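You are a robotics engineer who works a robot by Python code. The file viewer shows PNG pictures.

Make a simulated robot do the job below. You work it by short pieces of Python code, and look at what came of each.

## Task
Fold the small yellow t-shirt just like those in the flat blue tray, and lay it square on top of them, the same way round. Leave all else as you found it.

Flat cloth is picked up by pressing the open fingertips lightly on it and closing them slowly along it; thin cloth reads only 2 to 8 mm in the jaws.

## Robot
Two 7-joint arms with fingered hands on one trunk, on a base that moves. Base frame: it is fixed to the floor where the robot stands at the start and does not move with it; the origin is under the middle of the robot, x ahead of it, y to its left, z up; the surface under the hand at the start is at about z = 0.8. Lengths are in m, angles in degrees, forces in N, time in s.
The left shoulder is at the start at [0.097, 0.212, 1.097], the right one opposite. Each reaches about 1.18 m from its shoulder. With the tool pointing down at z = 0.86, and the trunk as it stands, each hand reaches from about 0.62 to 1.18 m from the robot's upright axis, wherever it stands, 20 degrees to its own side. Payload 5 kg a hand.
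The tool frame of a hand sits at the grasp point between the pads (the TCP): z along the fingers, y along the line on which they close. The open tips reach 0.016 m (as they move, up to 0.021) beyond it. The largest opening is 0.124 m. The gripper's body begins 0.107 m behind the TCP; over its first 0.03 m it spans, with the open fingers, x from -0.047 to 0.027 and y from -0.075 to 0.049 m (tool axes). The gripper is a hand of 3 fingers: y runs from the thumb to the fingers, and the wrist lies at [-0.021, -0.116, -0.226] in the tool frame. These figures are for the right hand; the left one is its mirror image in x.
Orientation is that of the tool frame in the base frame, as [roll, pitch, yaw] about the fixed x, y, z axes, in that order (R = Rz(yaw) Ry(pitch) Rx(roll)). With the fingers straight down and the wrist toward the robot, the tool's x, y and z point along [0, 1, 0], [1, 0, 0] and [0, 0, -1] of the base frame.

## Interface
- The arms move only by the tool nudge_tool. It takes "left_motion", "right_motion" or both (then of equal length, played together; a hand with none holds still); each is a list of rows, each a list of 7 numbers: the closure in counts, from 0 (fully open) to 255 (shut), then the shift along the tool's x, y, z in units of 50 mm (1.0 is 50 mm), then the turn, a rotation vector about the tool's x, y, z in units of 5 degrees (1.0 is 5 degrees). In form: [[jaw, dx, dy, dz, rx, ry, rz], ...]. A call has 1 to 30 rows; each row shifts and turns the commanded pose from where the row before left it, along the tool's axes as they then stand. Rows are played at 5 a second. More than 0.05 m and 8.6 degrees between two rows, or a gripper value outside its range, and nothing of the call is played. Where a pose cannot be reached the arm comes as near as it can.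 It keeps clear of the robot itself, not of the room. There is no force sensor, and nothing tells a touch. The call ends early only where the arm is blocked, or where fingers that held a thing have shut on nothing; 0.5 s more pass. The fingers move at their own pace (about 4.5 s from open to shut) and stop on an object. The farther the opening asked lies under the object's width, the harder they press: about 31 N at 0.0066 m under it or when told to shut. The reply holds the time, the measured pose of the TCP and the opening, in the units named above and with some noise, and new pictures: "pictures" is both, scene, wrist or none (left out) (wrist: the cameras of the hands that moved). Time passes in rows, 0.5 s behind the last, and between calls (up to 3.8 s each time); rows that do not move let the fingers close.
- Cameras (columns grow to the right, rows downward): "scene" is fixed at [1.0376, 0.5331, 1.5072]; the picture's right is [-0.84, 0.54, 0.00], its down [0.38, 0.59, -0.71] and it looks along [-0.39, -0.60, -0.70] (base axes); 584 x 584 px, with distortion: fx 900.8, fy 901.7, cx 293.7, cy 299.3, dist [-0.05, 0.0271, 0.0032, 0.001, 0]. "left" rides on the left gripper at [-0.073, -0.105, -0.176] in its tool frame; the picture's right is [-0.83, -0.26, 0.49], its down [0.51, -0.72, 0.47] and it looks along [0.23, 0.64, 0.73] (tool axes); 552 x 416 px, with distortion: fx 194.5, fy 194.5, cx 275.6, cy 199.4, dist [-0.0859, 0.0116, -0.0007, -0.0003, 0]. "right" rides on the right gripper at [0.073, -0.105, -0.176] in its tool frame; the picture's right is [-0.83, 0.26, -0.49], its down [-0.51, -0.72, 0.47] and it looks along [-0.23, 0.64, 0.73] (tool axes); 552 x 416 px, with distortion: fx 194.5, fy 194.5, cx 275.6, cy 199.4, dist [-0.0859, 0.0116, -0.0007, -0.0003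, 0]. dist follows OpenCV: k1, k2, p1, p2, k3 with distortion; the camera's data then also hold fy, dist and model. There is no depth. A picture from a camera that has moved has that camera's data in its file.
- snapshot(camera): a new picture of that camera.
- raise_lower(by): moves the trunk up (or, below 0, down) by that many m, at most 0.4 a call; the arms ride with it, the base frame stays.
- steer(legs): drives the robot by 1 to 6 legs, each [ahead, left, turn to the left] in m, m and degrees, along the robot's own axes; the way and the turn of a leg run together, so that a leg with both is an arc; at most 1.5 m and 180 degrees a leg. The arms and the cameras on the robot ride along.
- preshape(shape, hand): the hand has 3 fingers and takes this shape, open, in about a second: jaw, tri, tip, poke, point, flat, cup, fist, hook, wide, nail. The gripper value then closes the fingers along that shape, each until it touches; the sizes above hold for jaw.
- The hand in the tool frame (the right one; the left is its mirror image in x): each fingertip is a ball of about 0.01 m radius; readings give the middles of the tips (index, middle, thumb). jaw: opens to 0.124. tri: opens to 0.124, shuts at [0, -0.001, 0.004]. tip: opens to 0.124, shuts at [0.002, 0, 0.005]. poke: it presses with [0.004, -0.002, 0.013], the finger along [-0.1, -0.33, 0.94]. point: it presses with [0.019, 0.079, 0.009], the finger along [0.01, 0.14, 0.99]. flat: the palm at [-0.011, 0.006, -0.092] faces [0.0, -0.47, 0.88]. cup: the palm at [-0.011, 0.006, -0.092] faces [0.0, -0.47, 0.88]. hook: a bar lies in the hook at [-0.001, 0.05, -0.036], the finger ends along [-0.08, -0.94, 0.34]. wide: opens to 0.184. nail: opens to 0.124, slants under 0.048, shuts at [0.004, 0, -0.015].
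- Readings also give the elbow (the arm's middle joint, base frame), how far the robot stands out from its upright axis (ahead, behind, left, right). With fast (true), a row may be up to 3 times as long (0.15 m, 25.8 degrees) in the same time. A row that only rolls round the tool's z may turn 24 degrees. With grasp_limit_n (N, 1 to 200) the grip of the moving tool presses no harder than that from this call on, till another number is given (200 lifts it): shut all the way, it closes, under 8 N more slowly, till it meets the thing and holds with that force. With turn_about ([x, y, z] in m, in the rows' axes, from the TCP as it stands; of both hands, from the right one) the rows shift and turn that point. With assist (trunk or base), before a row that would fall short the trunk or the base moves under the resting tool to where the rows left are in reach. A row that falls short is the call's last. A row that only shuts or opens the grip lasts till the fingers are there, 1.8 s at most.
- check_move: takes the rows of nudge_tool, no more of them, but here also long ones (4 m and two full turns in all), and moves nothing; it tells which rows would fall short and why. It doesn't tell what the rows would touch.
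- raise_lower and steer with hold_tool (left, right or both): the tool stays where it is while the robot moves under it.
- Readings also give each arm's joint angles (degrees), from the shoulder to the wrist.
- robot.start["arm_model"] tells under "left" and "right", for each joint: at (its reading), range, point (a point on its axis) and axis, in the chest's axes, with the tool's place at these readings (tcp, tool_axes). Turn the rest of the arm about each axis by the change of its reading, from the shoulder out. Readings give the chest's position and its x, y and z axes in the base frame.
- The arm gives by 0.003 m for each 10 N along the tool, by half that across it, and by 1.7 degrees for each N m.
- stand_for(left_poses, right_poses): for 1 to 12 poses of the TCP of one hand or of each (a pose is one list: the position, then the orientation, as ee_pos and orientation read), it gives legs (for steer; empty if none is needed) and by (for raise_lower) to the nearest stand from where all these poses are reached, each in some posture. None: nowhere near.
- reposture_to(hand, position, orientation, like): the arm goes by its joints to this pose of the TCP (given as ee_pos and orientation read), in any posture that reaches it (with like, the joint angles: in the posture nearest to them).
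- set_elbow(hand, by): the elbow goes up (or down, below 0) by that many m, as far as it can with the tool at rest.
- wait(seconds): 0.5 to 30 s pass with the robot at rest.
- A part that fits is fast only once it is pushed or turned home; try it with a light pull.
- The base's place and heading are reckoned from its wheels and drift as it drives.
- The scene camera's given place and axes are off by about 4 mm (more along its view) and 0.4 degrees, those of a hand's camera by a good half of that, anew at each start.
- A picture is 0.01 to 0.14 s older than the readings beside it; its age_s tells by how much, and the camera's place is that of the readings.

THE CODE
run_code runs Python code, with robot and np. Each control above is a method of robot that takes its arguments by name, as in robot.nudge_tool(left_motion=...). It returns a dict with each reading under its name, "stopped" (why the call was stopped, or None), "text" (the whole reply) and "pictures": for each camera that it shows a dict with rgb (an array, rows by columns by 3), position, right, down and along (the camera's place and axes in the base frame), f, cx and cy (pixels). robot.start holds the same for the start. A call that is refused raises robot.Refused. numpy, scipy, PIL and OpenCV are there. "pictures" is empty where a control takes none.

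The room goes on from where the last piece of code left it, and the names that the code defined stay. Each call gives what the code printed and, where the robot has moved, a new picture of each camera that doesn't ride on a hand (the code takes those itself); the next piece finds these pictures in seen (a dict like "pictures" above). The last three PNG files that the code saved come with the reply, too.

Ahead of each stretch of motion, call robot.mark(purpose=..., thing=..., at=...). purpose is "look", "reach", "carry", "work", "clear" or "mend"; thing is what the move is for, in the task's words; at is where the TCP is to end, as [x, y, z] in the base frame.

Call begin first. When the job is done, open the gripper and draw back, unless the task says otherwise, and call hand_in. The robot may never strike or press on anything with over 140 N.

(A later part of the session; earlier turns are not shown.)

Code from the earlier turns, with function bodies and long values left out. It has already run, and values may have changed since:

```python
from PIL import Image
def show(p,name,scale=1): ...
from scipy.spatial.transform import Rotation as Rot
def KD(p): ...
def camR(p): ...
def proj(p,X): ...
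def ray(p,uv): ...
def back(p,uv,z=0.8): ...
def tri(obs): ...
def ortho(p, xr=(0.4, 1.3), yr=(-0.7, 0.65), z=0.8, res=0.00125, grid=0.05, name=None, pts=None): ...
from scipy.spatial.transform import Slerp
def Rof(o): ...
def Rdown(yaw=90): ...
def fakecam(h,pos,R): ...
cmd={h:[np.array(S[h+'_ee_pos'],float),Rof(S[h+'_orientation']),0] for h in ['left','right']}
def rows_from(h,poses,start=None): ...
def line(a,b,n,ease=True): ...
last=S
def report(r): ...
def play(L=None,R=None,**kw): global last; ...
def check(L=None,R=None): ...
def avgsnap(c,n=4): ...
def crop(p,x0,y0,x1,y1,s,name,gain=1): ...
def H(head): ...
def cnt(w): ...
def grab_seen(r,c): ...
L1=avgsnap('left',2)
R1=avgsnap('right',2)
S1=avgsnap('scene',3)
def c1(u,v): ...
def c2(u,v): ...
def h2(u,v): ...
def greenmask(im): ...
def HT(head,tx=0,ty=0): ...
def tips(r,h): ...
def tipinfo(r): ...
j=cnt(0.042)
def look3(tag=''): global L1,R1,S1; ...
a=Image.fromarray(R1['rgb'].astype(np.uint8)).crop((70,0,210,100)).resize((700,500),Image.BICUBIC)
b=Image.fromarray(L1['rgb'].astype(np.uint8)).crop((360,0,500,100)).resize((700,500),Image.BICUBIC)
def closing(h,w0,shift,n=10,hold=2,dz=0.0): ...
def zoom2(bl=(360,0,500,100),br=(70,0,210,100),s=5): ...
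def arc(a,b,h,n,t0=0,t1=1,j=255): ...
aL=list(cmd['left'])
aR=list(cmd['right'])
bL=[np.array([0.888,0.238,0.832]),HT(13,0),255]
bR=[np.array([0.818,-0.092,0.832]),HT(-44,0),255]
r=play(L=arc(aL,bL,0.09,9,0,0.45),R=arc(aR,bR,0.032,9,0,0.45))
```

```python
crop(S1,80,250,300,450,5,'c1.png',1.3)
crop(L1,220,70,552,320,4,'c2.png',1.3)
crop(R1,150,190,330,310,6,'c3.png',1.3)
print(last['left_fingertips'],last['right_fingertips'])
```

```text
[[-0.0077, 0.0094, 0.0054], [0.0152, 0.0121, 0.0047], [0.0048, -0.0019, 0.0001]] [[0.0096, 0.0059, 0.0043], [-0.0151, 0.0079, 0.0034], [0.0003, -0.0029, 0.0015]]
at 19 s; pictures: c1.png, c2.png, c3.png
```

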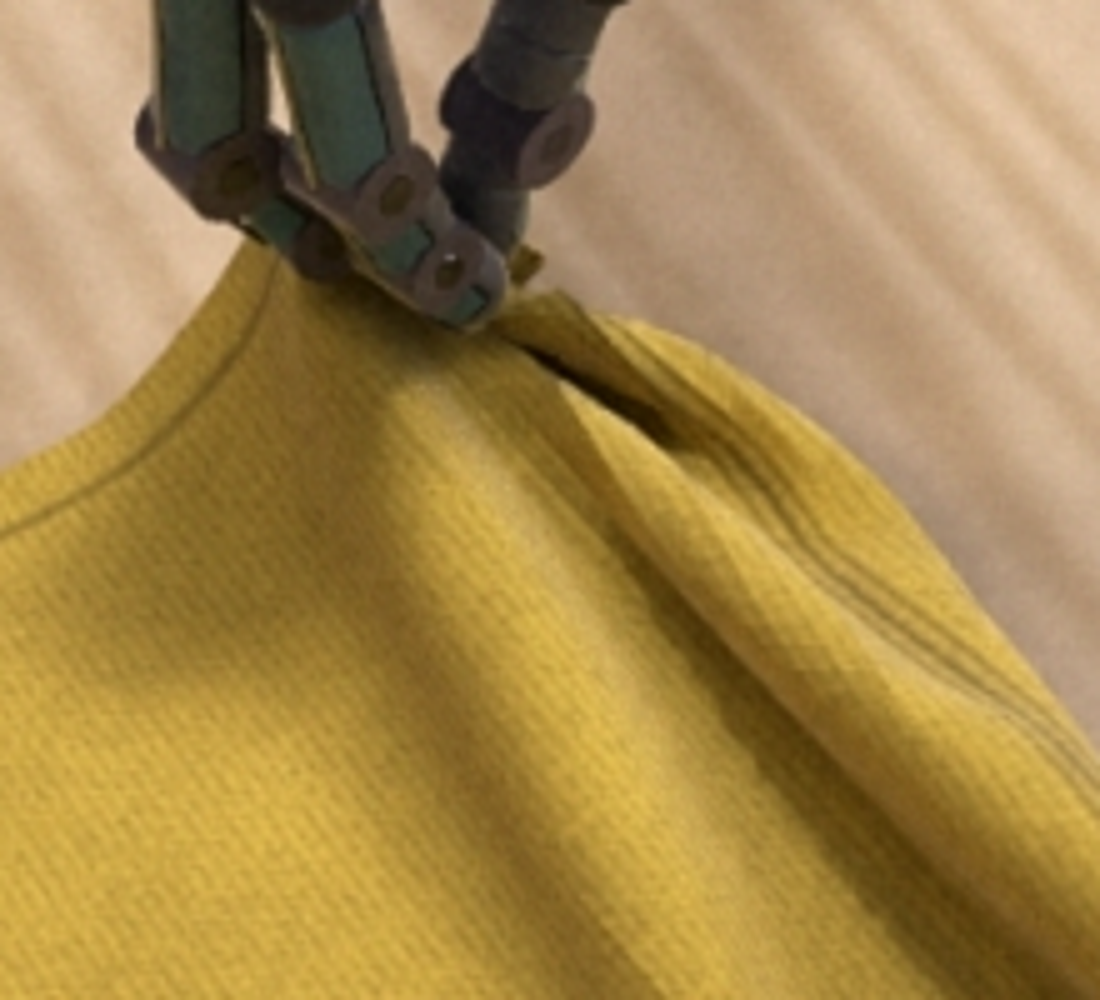

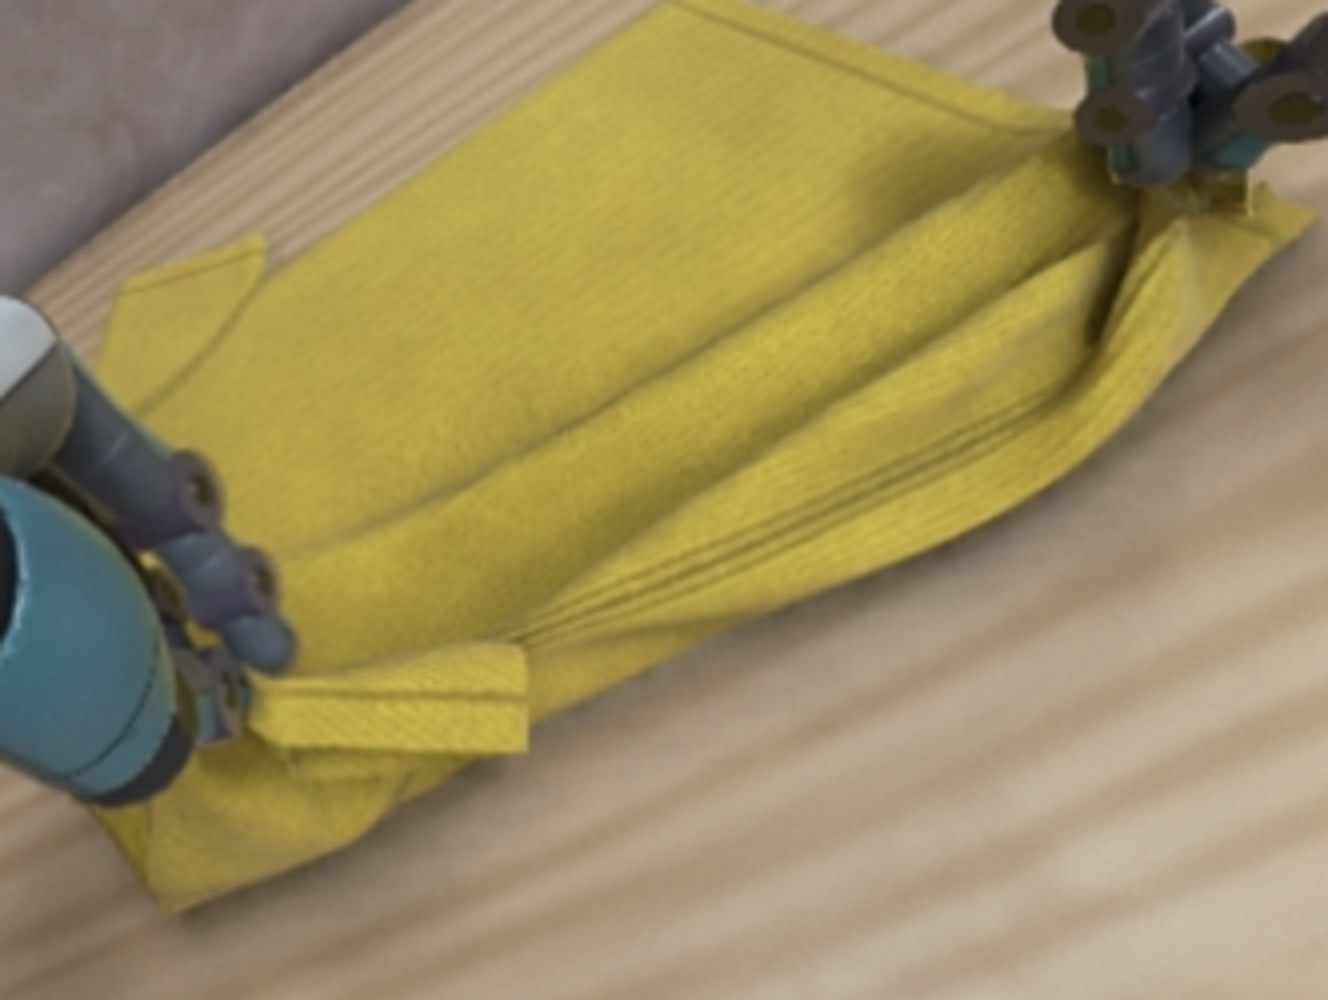

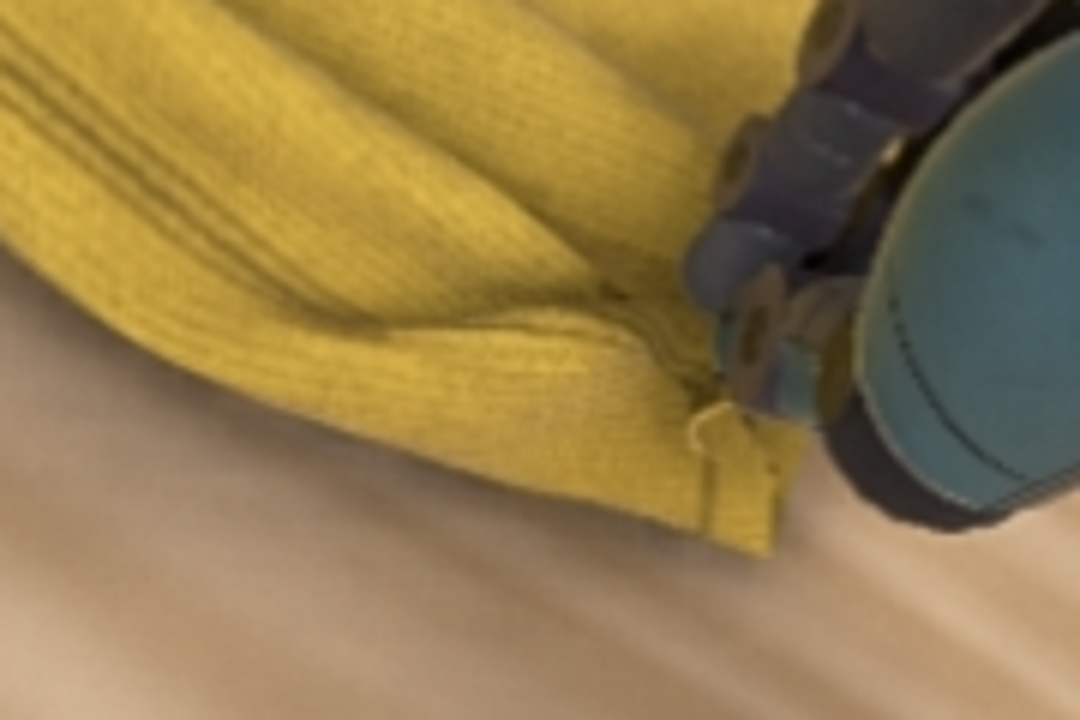

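```python
def spline(ps,n):
    # ps: list of [pos,R,jaw]; smooth path through them, eased in time
    from scipy.interpolate import CubicSpline, PchipInterpolator
    X=np.array([p[0] for p in ps],float)
    d=np.r_[0,np.cumsum(np.linalg.norm(np.diff(X,axis=0),axis=1)+1e-4)]; d/=d[-1]
    cs=PchipInterpolator(d,X); sl=Slerp(d,Rot.concatenate([p[1] for p in ps])); out=[]
    for i in range(1,n+1):
        t=i/n; s=min(1,0.5*t+0.5*(0.5-0.5*np.cos(np.pi*t)))
        k=min(len(ps)-1,max(1,np.searchsorted(d,s)))
        out.append([cs(s),sl(s),ps[k][2]])
    return out
L=spline([cmd['left'],[(0.82,0.236,0.90),HT(5),255],[(0.885,0.238,0.85),HT(8),255]],10)
R=spline([cmd['right'],[(0.815,-0.10,0.86),HT(7),255],[(0.855,-0.105,0.84),HT(7),255]],10)
r=play(L=L,R=R)
look3()
def orthos(z=0.805,xr=(0.62,1.2),yr=(-0.2,0.45),res=0.0012,cams=None,pts=None):
    cams=cams or [L1,R1,S1]
    ims=[ortho(c,xr=xr,yr=yr,z=z,res=res,pts=pts) for c in cams]
    Image.fromarray(np.hstack(ims)).save('c1.png')
C0=np.array([0.8815,-0.128]);V=np.array([-0.03,0.99955]);U=np.array([0.99955,0.03])
guide=[C0+U*u+V*v for u in (-0.098,0.098) for v in np.arange(0,0.51,0.05)]
orthos(pts=guide)
```

```text
left [0.8851, 0.238, 0.8491] [-179.9, -0.3, 97.7] w 0.0 err mm [ 0.1  0.  -0.9] J [87.0, 32.2, -32.9, 95.6, 30.6, -93.2, 36.6] elb [0.4399, 0.4499, 0.8611]
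right [0.8545, -0.1047, 0.8394] [179.9, -0.1, 97.0] w 0.0003 err mm [-0.5  0.3 -0.6] J [101.5, 36.6, -60.5, 99.6, -134.4, 81.1, -133.5] elb [0.4719, -0.4722, 0.948]
t 21.4 stopped None chest [0.0809, 0.0002, 1.108] base [0.0051, -0.0023, -0.1]
at 22 s; pictures: scene, l.png, r.png, c1.png
```

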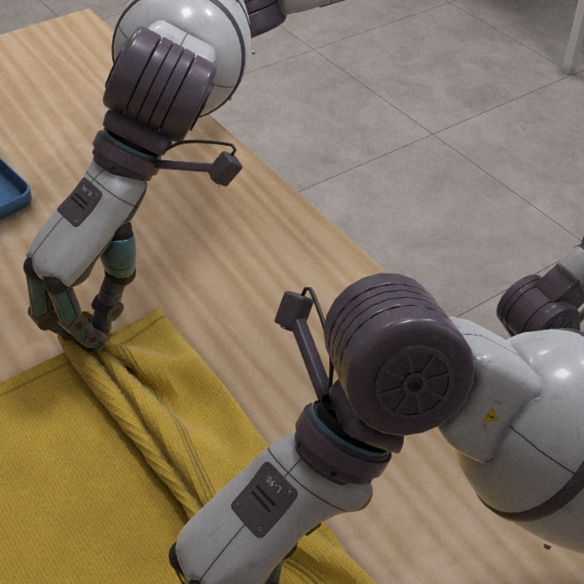

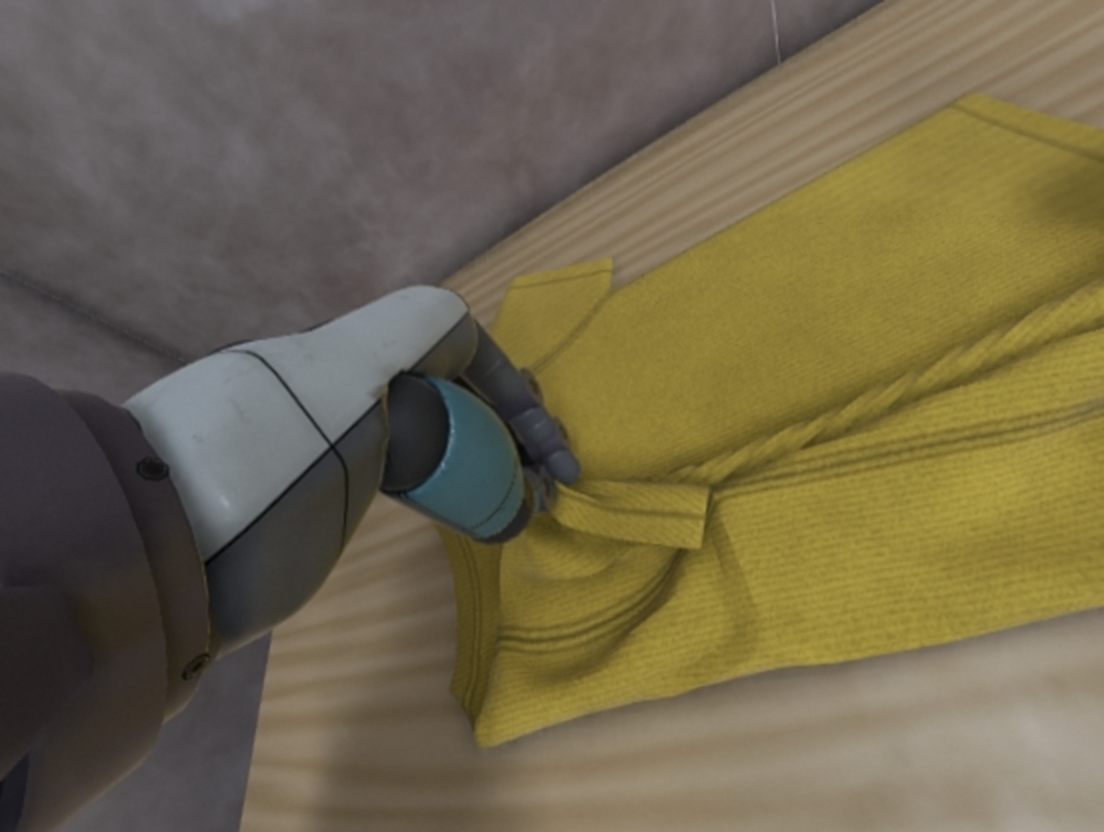

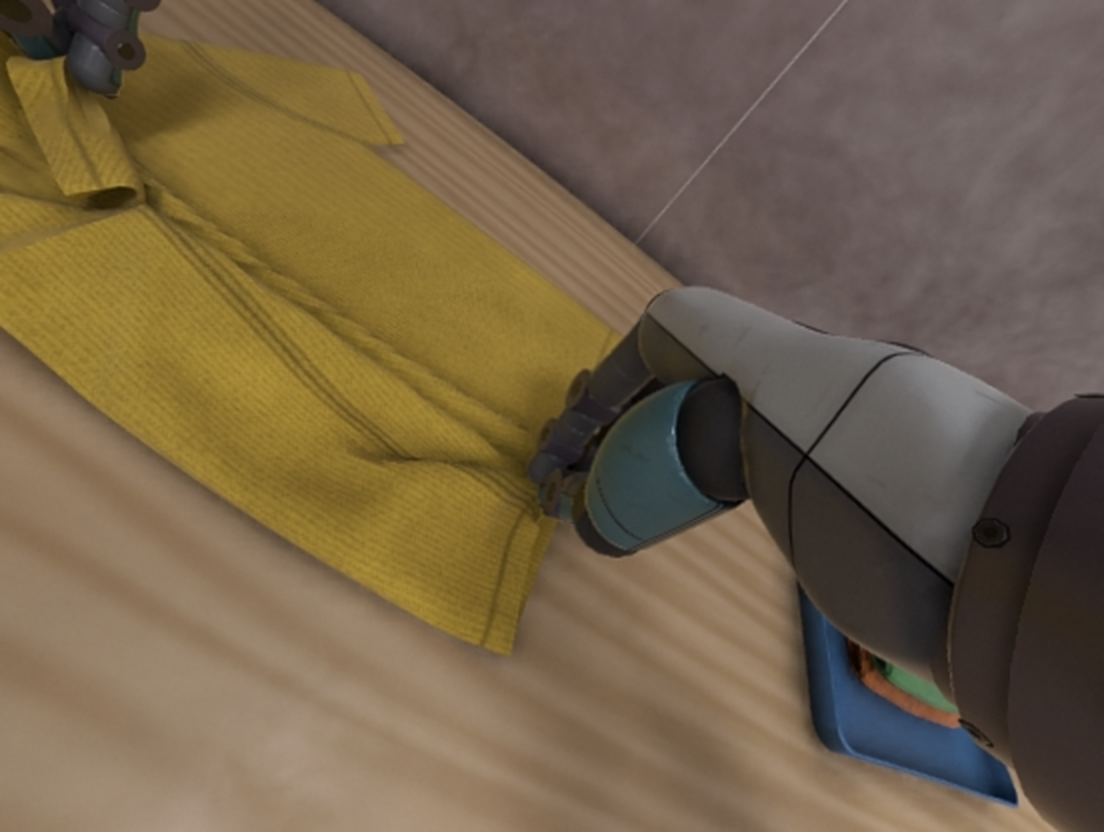

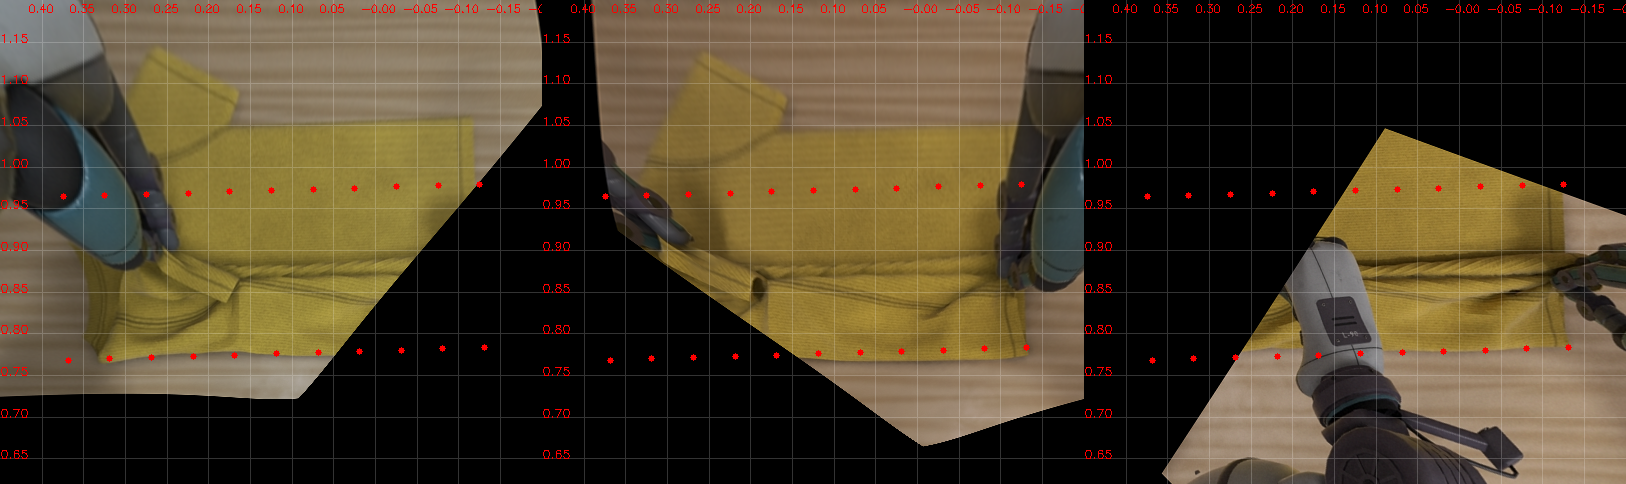

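```python
L=line(cmd['left'],[(0.892,0.245,0.829),HT(8),255],4)
R=line(cmd['right'],[(0.868,-0.110,0.826),HT(7),255],4)
r=play(L=L,R=R)
def release(h,w,d,n=7,start=None):
    p,R,_=start or cmd[h]
    return [[np.array(p)+np.array(d)*i/n,R,cnt(w*min(1,(i+1)/n))] for i in range(1,n+1)]
robot.mark(purpose="clear",thing="near side of the yellow t-shirt",at=[0.97,0.25,0.92])
L=release('left',0.042,(0.022,0.003,0.004)); R=release('right',0.042,(0.02,0.0,0.006))
L+=spline([L[-1],[(0.935,0.25,0.87),HT(8),j],[(0.99,0.252,0.92),HT(10),j]],7)
R+=spline([R[-1],[(0.90,-0.11,0.87),HT(3),j],[(0.95,-0.108,0.92),HT(-15),j]],7)
r=play(L=L,R=R)
look3(); orthos(pts=guide)
```

```text
left [0.892, 0.245, 0.8285] [-180.0, -0.2, 97.7] w 0.0 err mm [ 0.   0.  -0.5] J [85.8, 32.3, -33.0, 94.1, 30.1, -90.7, 35.9] elb [0.4351, 0.4511, 0.8539]
right [0.8676, -0.1091, 0.8259] [179.8, -0.2, 97.0] w 0.0003 err mm [-0.4  0.9 -0.1] J [101.1, 36.2, -60.9, 97.2, -134.8, 79.1, -134.6] elb [0.472, -0.4689, 0.944]
t 22.8 stopped None chest [0.0808, 0.0002, 1.108] base [0.0051, -0.0023, -0.1]
left [0.9898, 0.2517, 0.9193] [-179.8, -0.1, 100.0] w 0.0389 err mm [-0.2 -0.3 -0.7] J [100.6, 25.2, -34.3, 73.9, 29.8, -89.8, 30.0] elb [0.5089, 0.3969, 0.9369]
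right [0.9492, -0.1077, 0.9205] [179.9, -0.1, 74.8] w 0.0392 err mm [-0.8  0.3  0.5] J [111.7, 26.0, -61.3, 81.3, -139.6, 91.3, -121.8] elb [0.5319, -0.3931, 1.0069]
t 26.3 stopped None chest [0.0805, 0.0001, 1.1089] base [0.005, -0.0023, -0.1]
at 26 s; pictures: scene, l.png, r.png, c1.png
```

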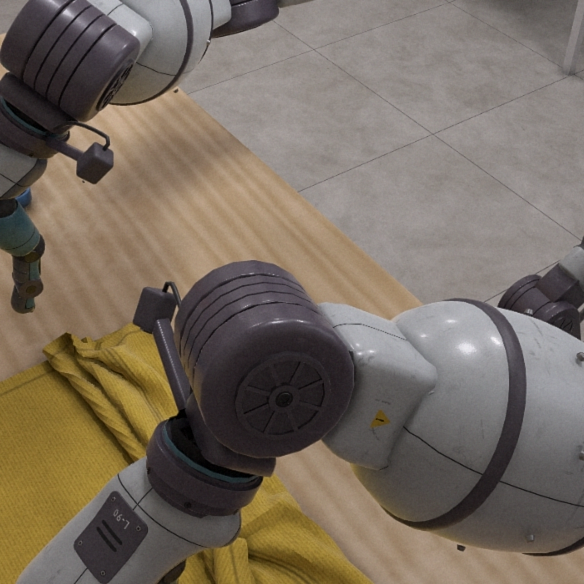

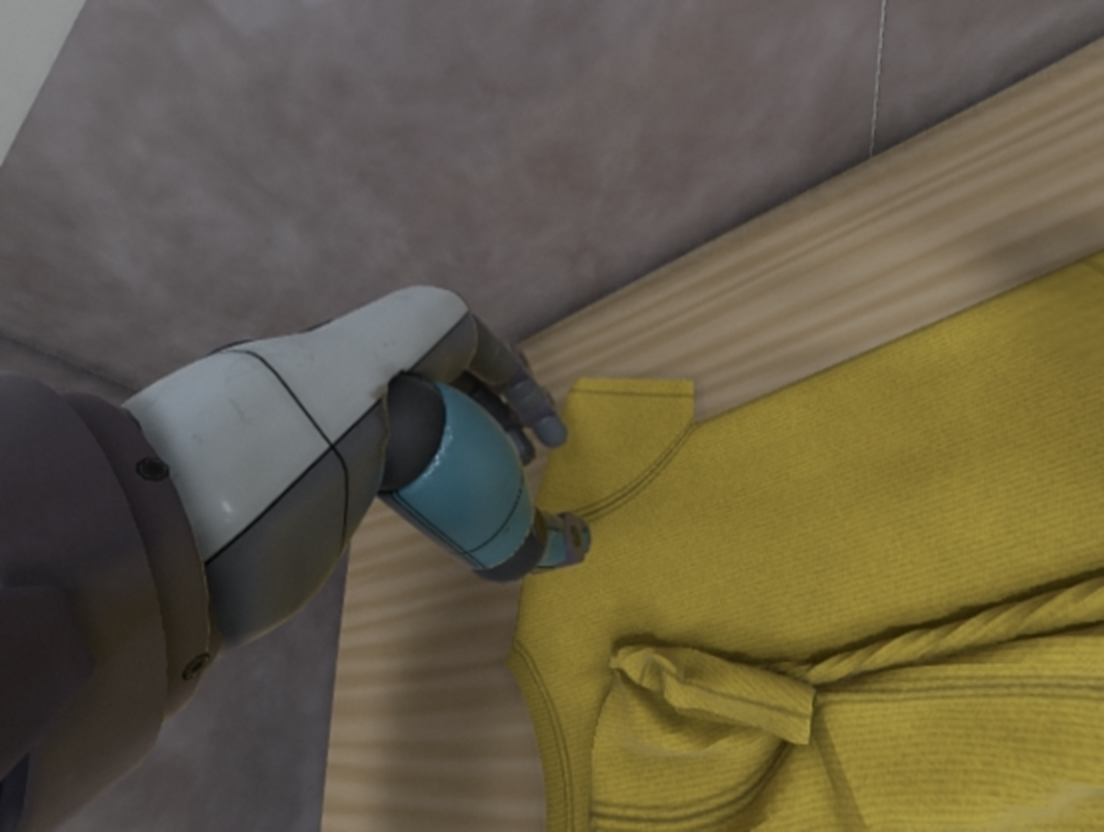

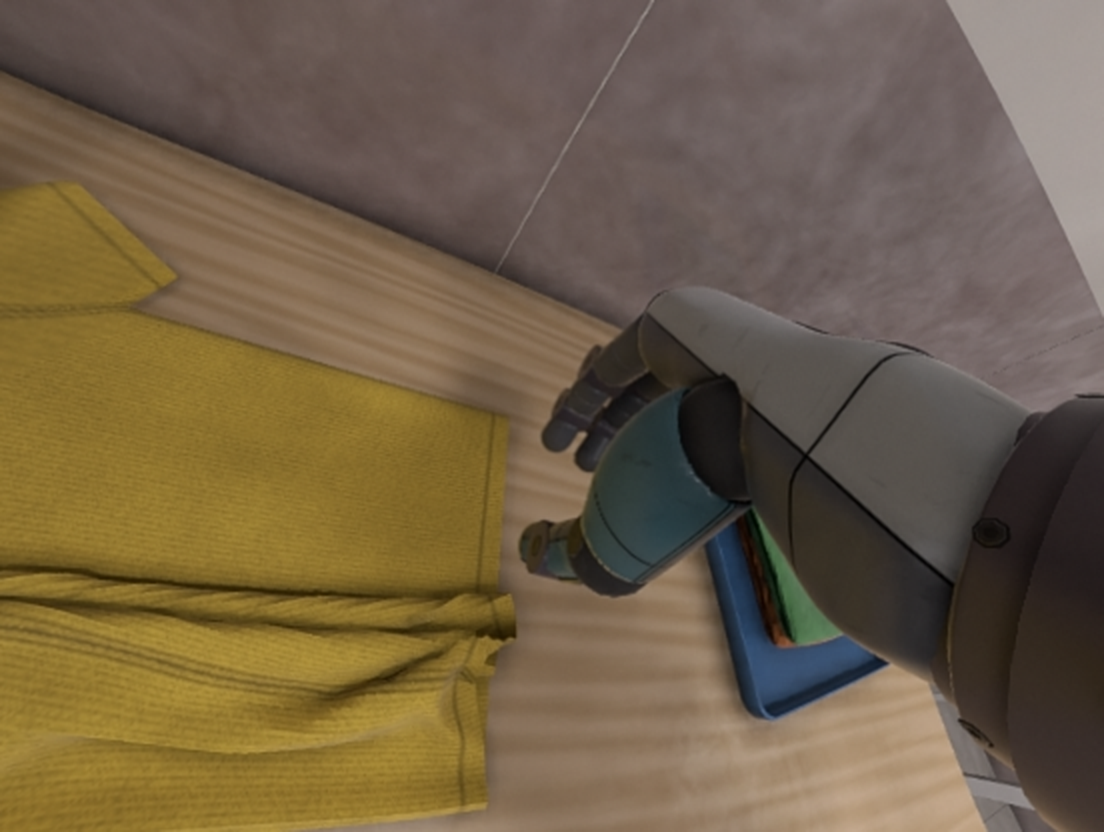

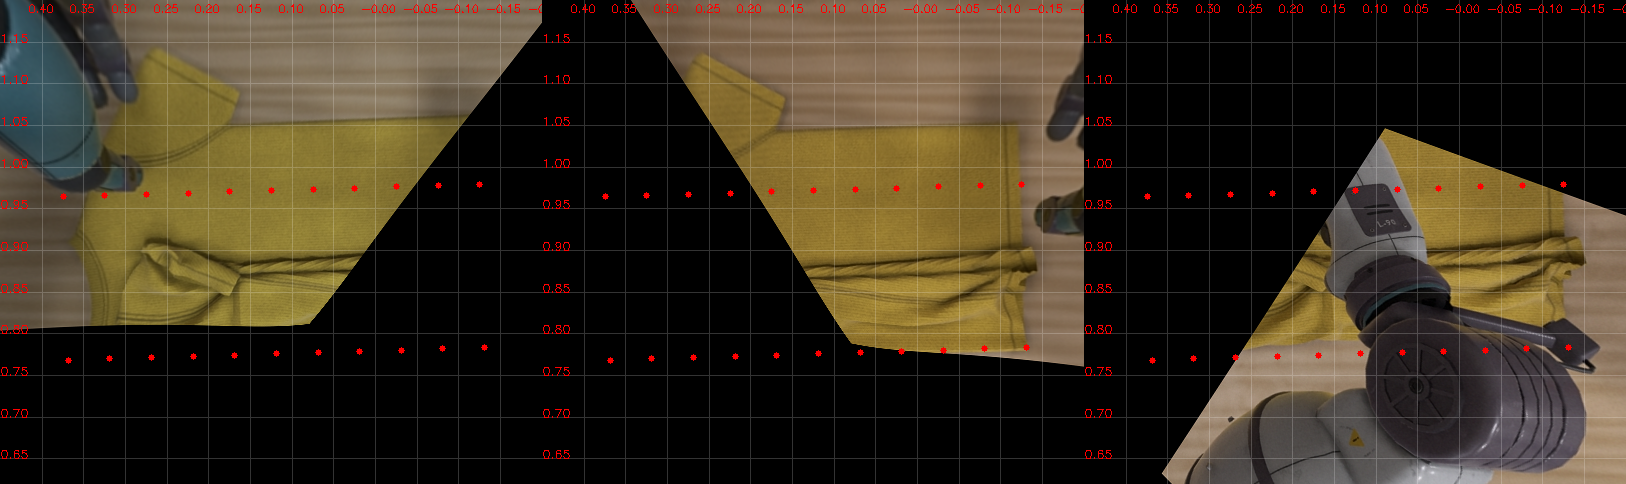

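```python
crop(L1,250,290,470,416,5,'c1.png',1.3)
crop(S1,20,300,400,584,3,'c2.png',1.2)
crop(R1,0,260,280,416,4,'c3.png',1.3)
for nm,c,uv in [('cuffFup',L1,h2(576,377)),('cuffFlo',L1,h2(694,380)),('pitF',L1,h2(694,423)),('neckF',L1,h2(507,660)),('cuffFup',R1,h2(77,183)),('cuffFlo',R1,h2(179,276)),('pitF',R1,h2(136,308)),('hemF',R1,h2(509,418)),('hemfold',R1,h2(486,809))]:
    print(nm,back(c,uv,0.803)[0])
print(tri([(L1,h2(694,380)),(R1,h2(179,276))]),tri([(L1,h2(576,377)),(R1,h2(77,183))]))
```

```text
cuffFup [1.1471 0.266  0.803 ]
cuffFlo [1.0907 0.1619 0.803 ]
pitF [1.0524 0.1748 0.803 ]
neckF [0.9116 0.3663 0.803 ]
cuffFup [1.1381 0.2595 0.803 ]
cuffFlo [1.0852 0.1592 0.803 ]
pitF [1.0465 0.167  0.803 ]
hemF [ 1.0534 -0.1214  0.803 ]
hemfold [ 0.7787 -0.1328  0.803 ]
(array([1.0912, 0.1622, 0.7983]), [array([0.3, 1.2]), array([ 0.7, -1.2])]) (array([1.15  , 0.2686, 0.7947]), [array([0.5, 1.5]), array([ 0.9, -1.8])])
at 26 s; pictures: c1.png, c2.png, c3.png
```

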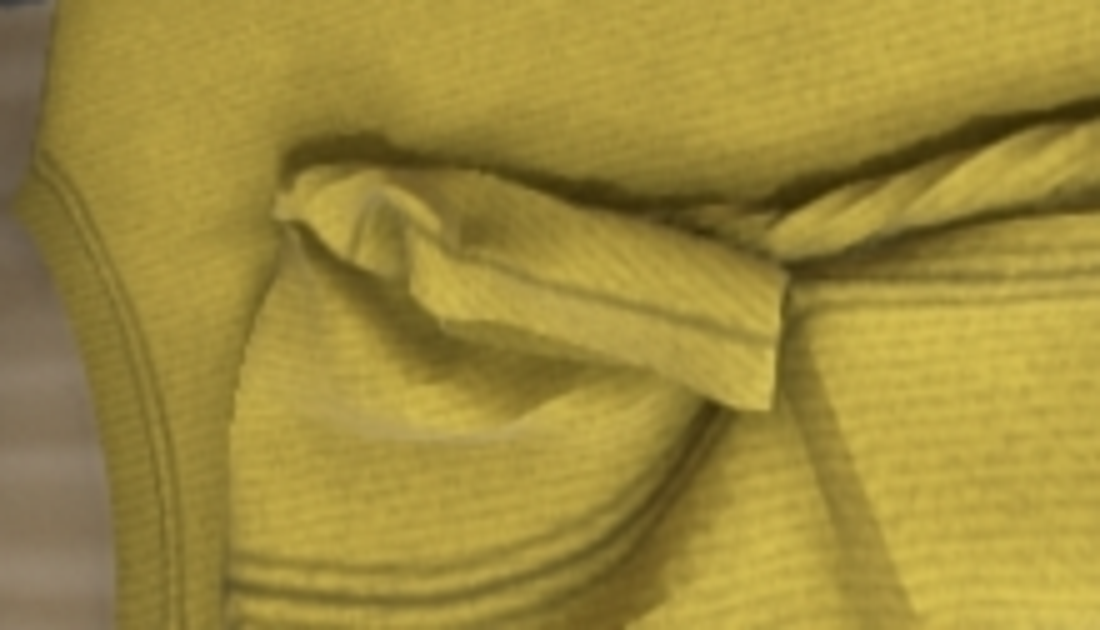

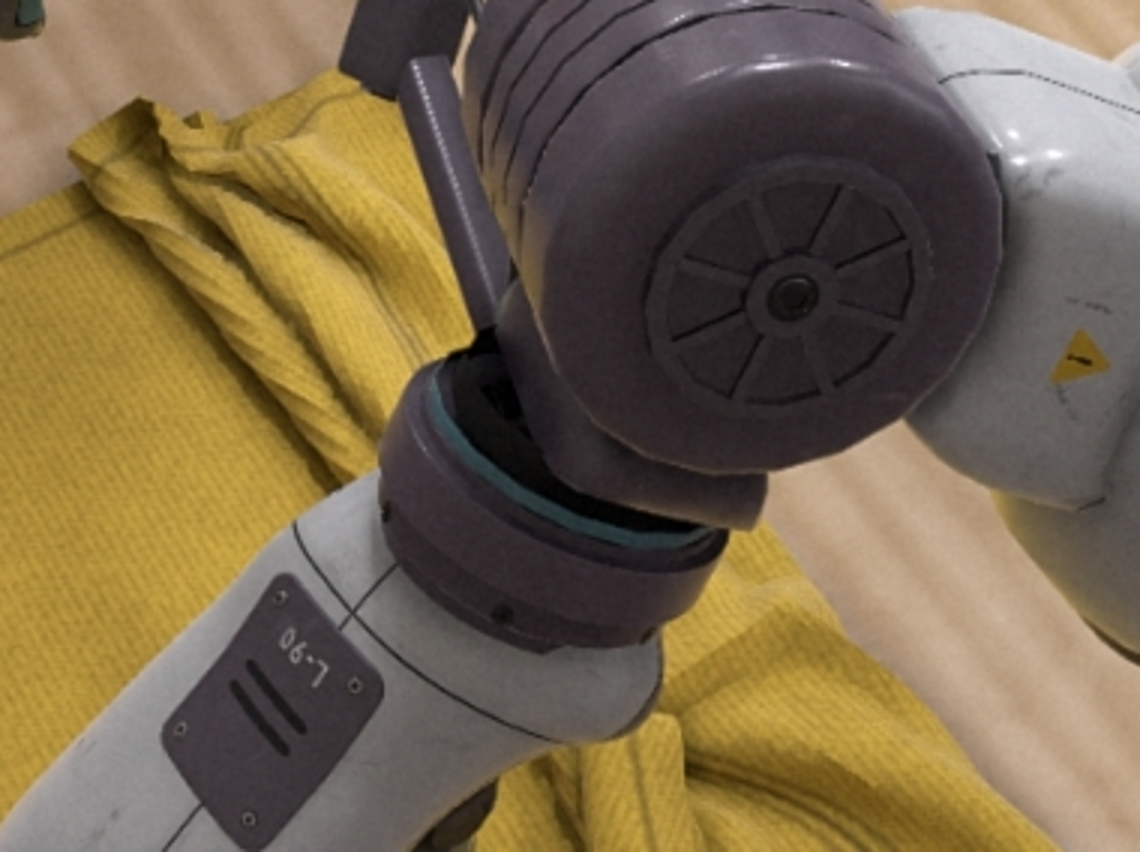

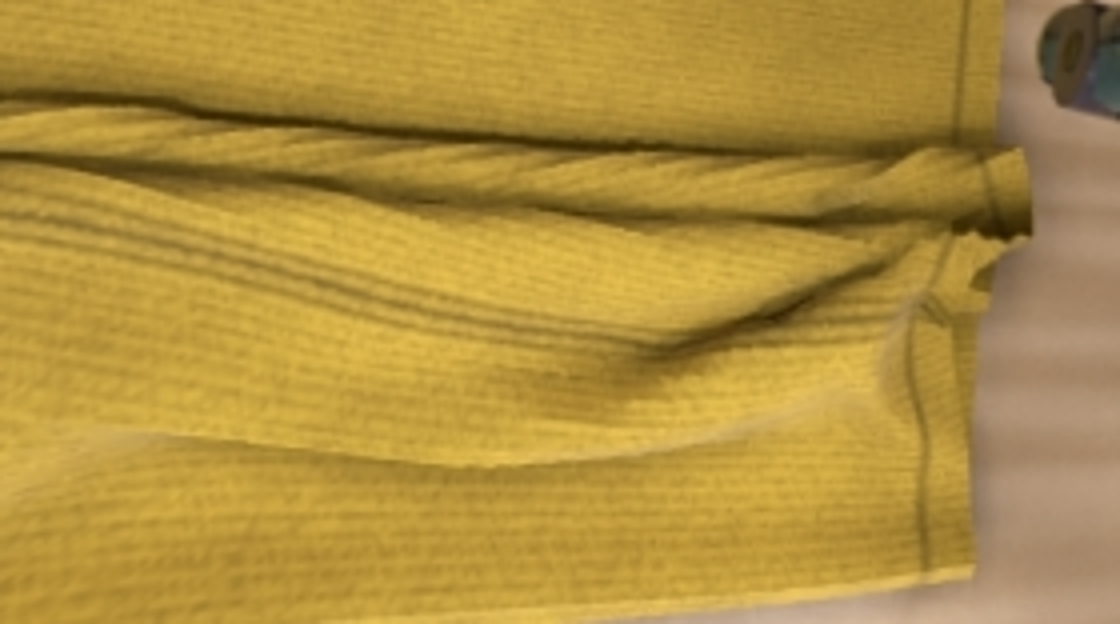

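```python
print(tri([(S1,(42.3,350.3)),(R1,(255,297))]))
print(tri([(S1,(66.3,333)),(R1,(257.6,319))]))
print(tri([(S1,(246.3,539)),(L1,(403.6,371.6))]))
print(tri([(S1,(132,323)),(R1,(243,404))]))
for hd in (-45,-65,-88):
    print(hd); check(R=[[(1.035,-0.09,0.84),H(hd),j],[(1.035,-0.09,0.815),H(hd),j],[(0.96,-0.1,0.9),H(hd),j],[(0.88,-0.1,0.83),H(hd),j]],L=[[(1.12,0.245,0.84),H(40),j],[(1.12,0.245,0.815),H(40),j],[(0.97,0.25,0.93),H(20),j],[(0.83,0.25,0.84),H(0),j]])
```

```text
(array([ 0.91  , -0.1443,  0.7966]), [array([5.7, 1. ]), array([ 2.4, -3.3])])
(array([ 0.8799, -0.147 ,  0.8045]), [array([5.6, 0.3]), array([ 2.2, -3.9])])
(array([0.8509, 0.1741, 0.8202]), [array([ 2.5, -1.3]), array([-0.6, -2.9])])
(array([ 0.7992, -0.1305,  0.8044]), [array([14.6, -9.8]), array([  0.1, -19.6])])
-45
every row is in reach
left fingertips at the last pose, as now bent (base frame): [[0.86, 0.242, 0.835], [0.86, 0.266, 0.835], [0.798, 0.25, 0.836]]
right fingertips at the last pose, as now bent (base frame): [[0.908, -0.115, 0.825], [0.889, -0.132, 0.825], [0.857, -0.077, 0.826]]
-65
every row is in reach
left fingertips at the last pose, as now bent (base frame): [[0.86, 0.242, 0.835], [0.86, 0.266, 0.835], [0.798, 0.25, 0.836]]
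right fingertips at the last pose, as now bent (base frame): [[0.901, -0.124, 0.825], [0.878, -0.133, 0.825], [0.866, -0.07, 0.826]]
-88
right hand would fall short: row 1, 2 (row 1: the arm is stretched; short by 0.01 m and 6.0 degrees; another posture of the arm reaches the last pose; with assist the robot looks for a place from which the rows are in reach)
left fingertips at the last pose, as now bent (base frame): [[0.86, 0.242, 0.835], [0.86, 0.266, 0.835], [0.798, 0.25, 0.836]]
right fingertips at the last pose, as now bent (base frame): [[0.889, -0.13, 0.825], [0.864, -0.13, 0.825], [0.878, -0.067, 0.826]]
at 26 s; pictures: scene
```

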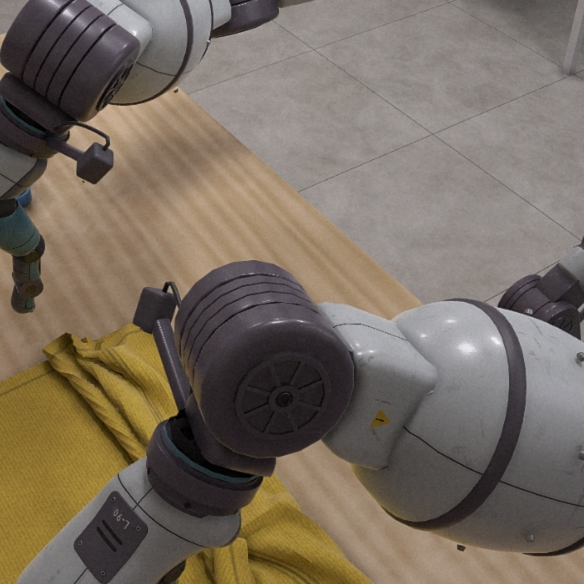

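```python
j=cnt(0.038)
gL=[np.array([1.1186,0.2365,0.828]),HT(58,-2),j]; gR=[np.array([1.032,-0.082,0.828]),HT(-62,-2),j]
L=spline([cmd['left'],[(1.085,0.241,0.885),HT(44,-2),j],gL],12); R=spline([cmd['right'],[(1.01,-0.089,0.885),HT(-48,-2),j],gR],12)
L=[[p,Q,cmd['left'][2]] if i<0 else [p,Q,j] for i,(p,Q,_) in enumerate(L)]
r=check(L=L+[[(1.1186,0.2365,0.815),HT(58,-2),j],[(0.97,0.25,0.92),H(55),j],[(0.825,0.25,0.84),H(50),j]],R=R+[[(1.032,-0.082,0.815),HT(-62,-2),j],[(0.96,-0.09,0.90),H(-50),j],[(0.88,-0.09,0.835),H(-40),j]])
if r['text'].startswith('every row'):
    robot.mark(purpose="reach",thing="far hem corner and far sleeve of the yellow t-shirt",at=[1.1186,0.2365,0.816])
    r=play(L=L,R=R); tipinfo(r); look3()
```

```text
left hand would fall short: row 10, 11, 12, 13 (row 10: the arm is stretched; short by 0.003 m and 1.0 degrees; another posture of the arm reaches the last pose; with assist the robot looks for a place from which the rows are in reach)
left fingertips at the last pose, as now bent (base frame): [[0.85, 0.268, 0.835], [0.832, 0.283, 0.835], [0.804, 0.226, 0.836]]
right fingertips at the last pose, as now bent (base frame): [[0.909, -0.102, 0.83], [0.892, -0.121, 0.83], [0.855, -0.069, 0.831]]
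at 26 s; pictures: scene
```

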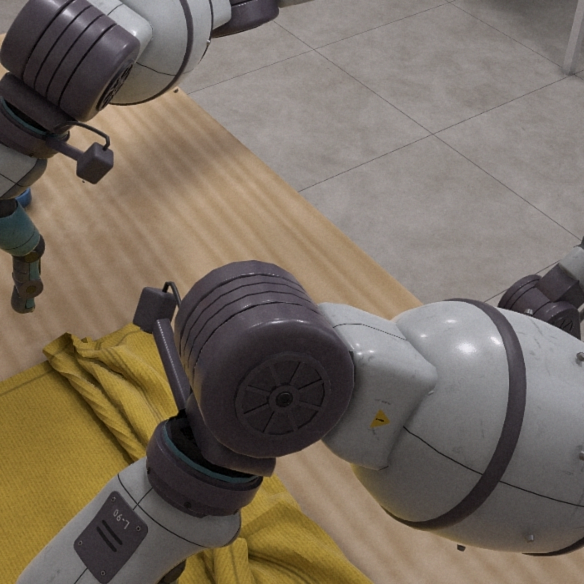

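```python
for hd in (52,48,45):
    print(hd);r=check(L=[[(1.085,0.241,0.885),HT(hd-10,-2),j],[(1.124,0.242,0.83),HT(hd,-2),j],[(1.124,0.242,0.812),HT(hd,-2),j]])
```

```text
52
left hand would fall short: row 2, 3 (row 2: the arm is stretched; short by 0.017 m and 3.0 degrees; the last pose is in reach with the trunk moved by -0.1 m; with assist the robot looks for a place from which the rows are in reach)
left fingertips at the last pose, as now bent (base frame): [[1.149, 0.261, 0.807], [1.13, 0.276, 0.807], [1.104, 0.217, 0.806]]
48
left hand would fall short: row 2, 3 (row 2: the arm is stretched; short by 0.009 m and 1.0 degrees; the last pose is in reach with the trunk moved by -0.05 m; with assist the robot looks for a place from which the rows are in reach)
left fingertips at the last pose, as now bent (base frame): [[1.15, 0.259, 0.807], [1.132, 0.275, 0.807], [1.103, 0.218, 0.806]]
45
left hand would fall short: row 2, 3 (row 2: the arm is stretched; short by 0.005 m and 1.0 degrees; the last pose is in reach with the trunk moved by -0.05 m; with assist the robot looks for a place from which the rows are in reach)
left fingertips at the last pose, as now bent (base frame): [[1.151, 0.258, 0.807], [1.134, 0.275, 0.807], [1.101, 0.22, 0.806]]
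at 26 s; pictures: scene
```

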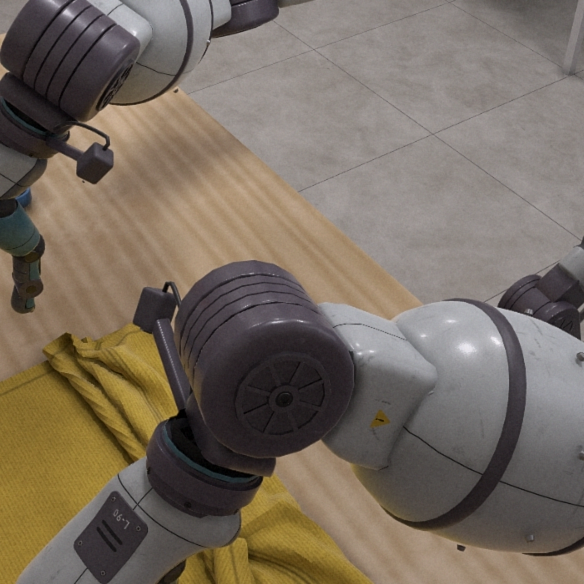

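```python
def sync(r,hands=('left','right')):
    global last
    for h in hands: cmd[h]=[np.array(r[h+'_ee_pos'],float),Rof(r[h+'_orientation']),cmd[h][2]]
    last=r; report(r)
robot.mark(purpose="reach",thing="far hem corner and far sleeve of the yellow t-shirt",at=[1.1186,0.2365,0.816])
r=robot.set_elbow(hand='left',by=0.08); report(r)
r=robot.steer(legs=[[0.06,0,0]]); sync(r)
L=spline([cmd['left'],[(1.10,0.239,0.885),HT(44,-2),j],gL],11); R=spline([cmd['right'],[(1.025,-0.089,0.885),HT(-48,-2),j],gR],11)
r=check(L=L+[[(1.1186,0.2365,0.815),HT(58,-2),j],[(0.97,0.25,0.92),H(55),j],[(0.825,0.25,0.84),H(50),j]],R=R+[[(1.032,-0.082,0.815),HT(-62,-2),j],[(0.96,-0.09,0.90),H(-50),j],[(0.88,-0.09,0.835),H(-40),j]])
look3()
for nm,c,uv in []: pass
orthos(pts=guide+[(1.148,0.266),(1.091,0.162),(1.056,-0.121)])
```

```text
left [0.9896, 0.2521, 0.9194] [-179.9, -0.2, 100.0] w 0.0389 err mm [-0.4  0.1 -0.6] J [111.4, 34.2, -58.2, 74.0, 46.5, -81.1, 41.0] elb [0.5013, 0.4548, 1.0138]
right [0.949, -0.1077, 0.9201] [179.9, 0.0, 74.9] w 0.0392 err mm [-1.   0.3  0.1] J [111.7, 26.0, -61.4, 81.4, -139.6, 91.2, -121.8] elb [0.5319, -0.3931, 1.0069]
t 27.5 stopped None chest [0.0805, 0.0001, 1.1091] base [0.005, -0.0023, -0.1]
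left [1.0498, 0.2496, 0.9213] [180.0, 0.0, 99.8] w 0.0389 err mm [0. 0. 0.] J [111.3, 34.2, -58.0, 74.0, 46.5, -81.1, 41.0] elb [0.5629, 0.4549, 1.014]
right [1.0081, -0.1098, 0.9217] [179.8, -0.1, 74.7] w 0.0392 err mm [0. 0. 0.] J [111.7, 26.0, -61.4, 81.4, -139.6, 91.2, -121.8] elb [0.5912, -0.395, 1.0071]
t 29.1 stopped None chest [0.1397, 0.0, 1.1091] base [0.0611, -0.0003, -0.5]
every row is in reach
left fingertips at the last pose, as now bent (base frame): [[0.851, 0.268, 0.834], [0.833, 0.283, 0.834], [0.805, 0.226, 0.835]]
right fingertips at the last pose, as now bent (base frame): [[0.91, -0.103, 0.829], [0.894, -0.122, 0.829], [0.856, -0.069, 0.83]]
at 29 s; pictures: scene, l.png, r.png, c1.png
```

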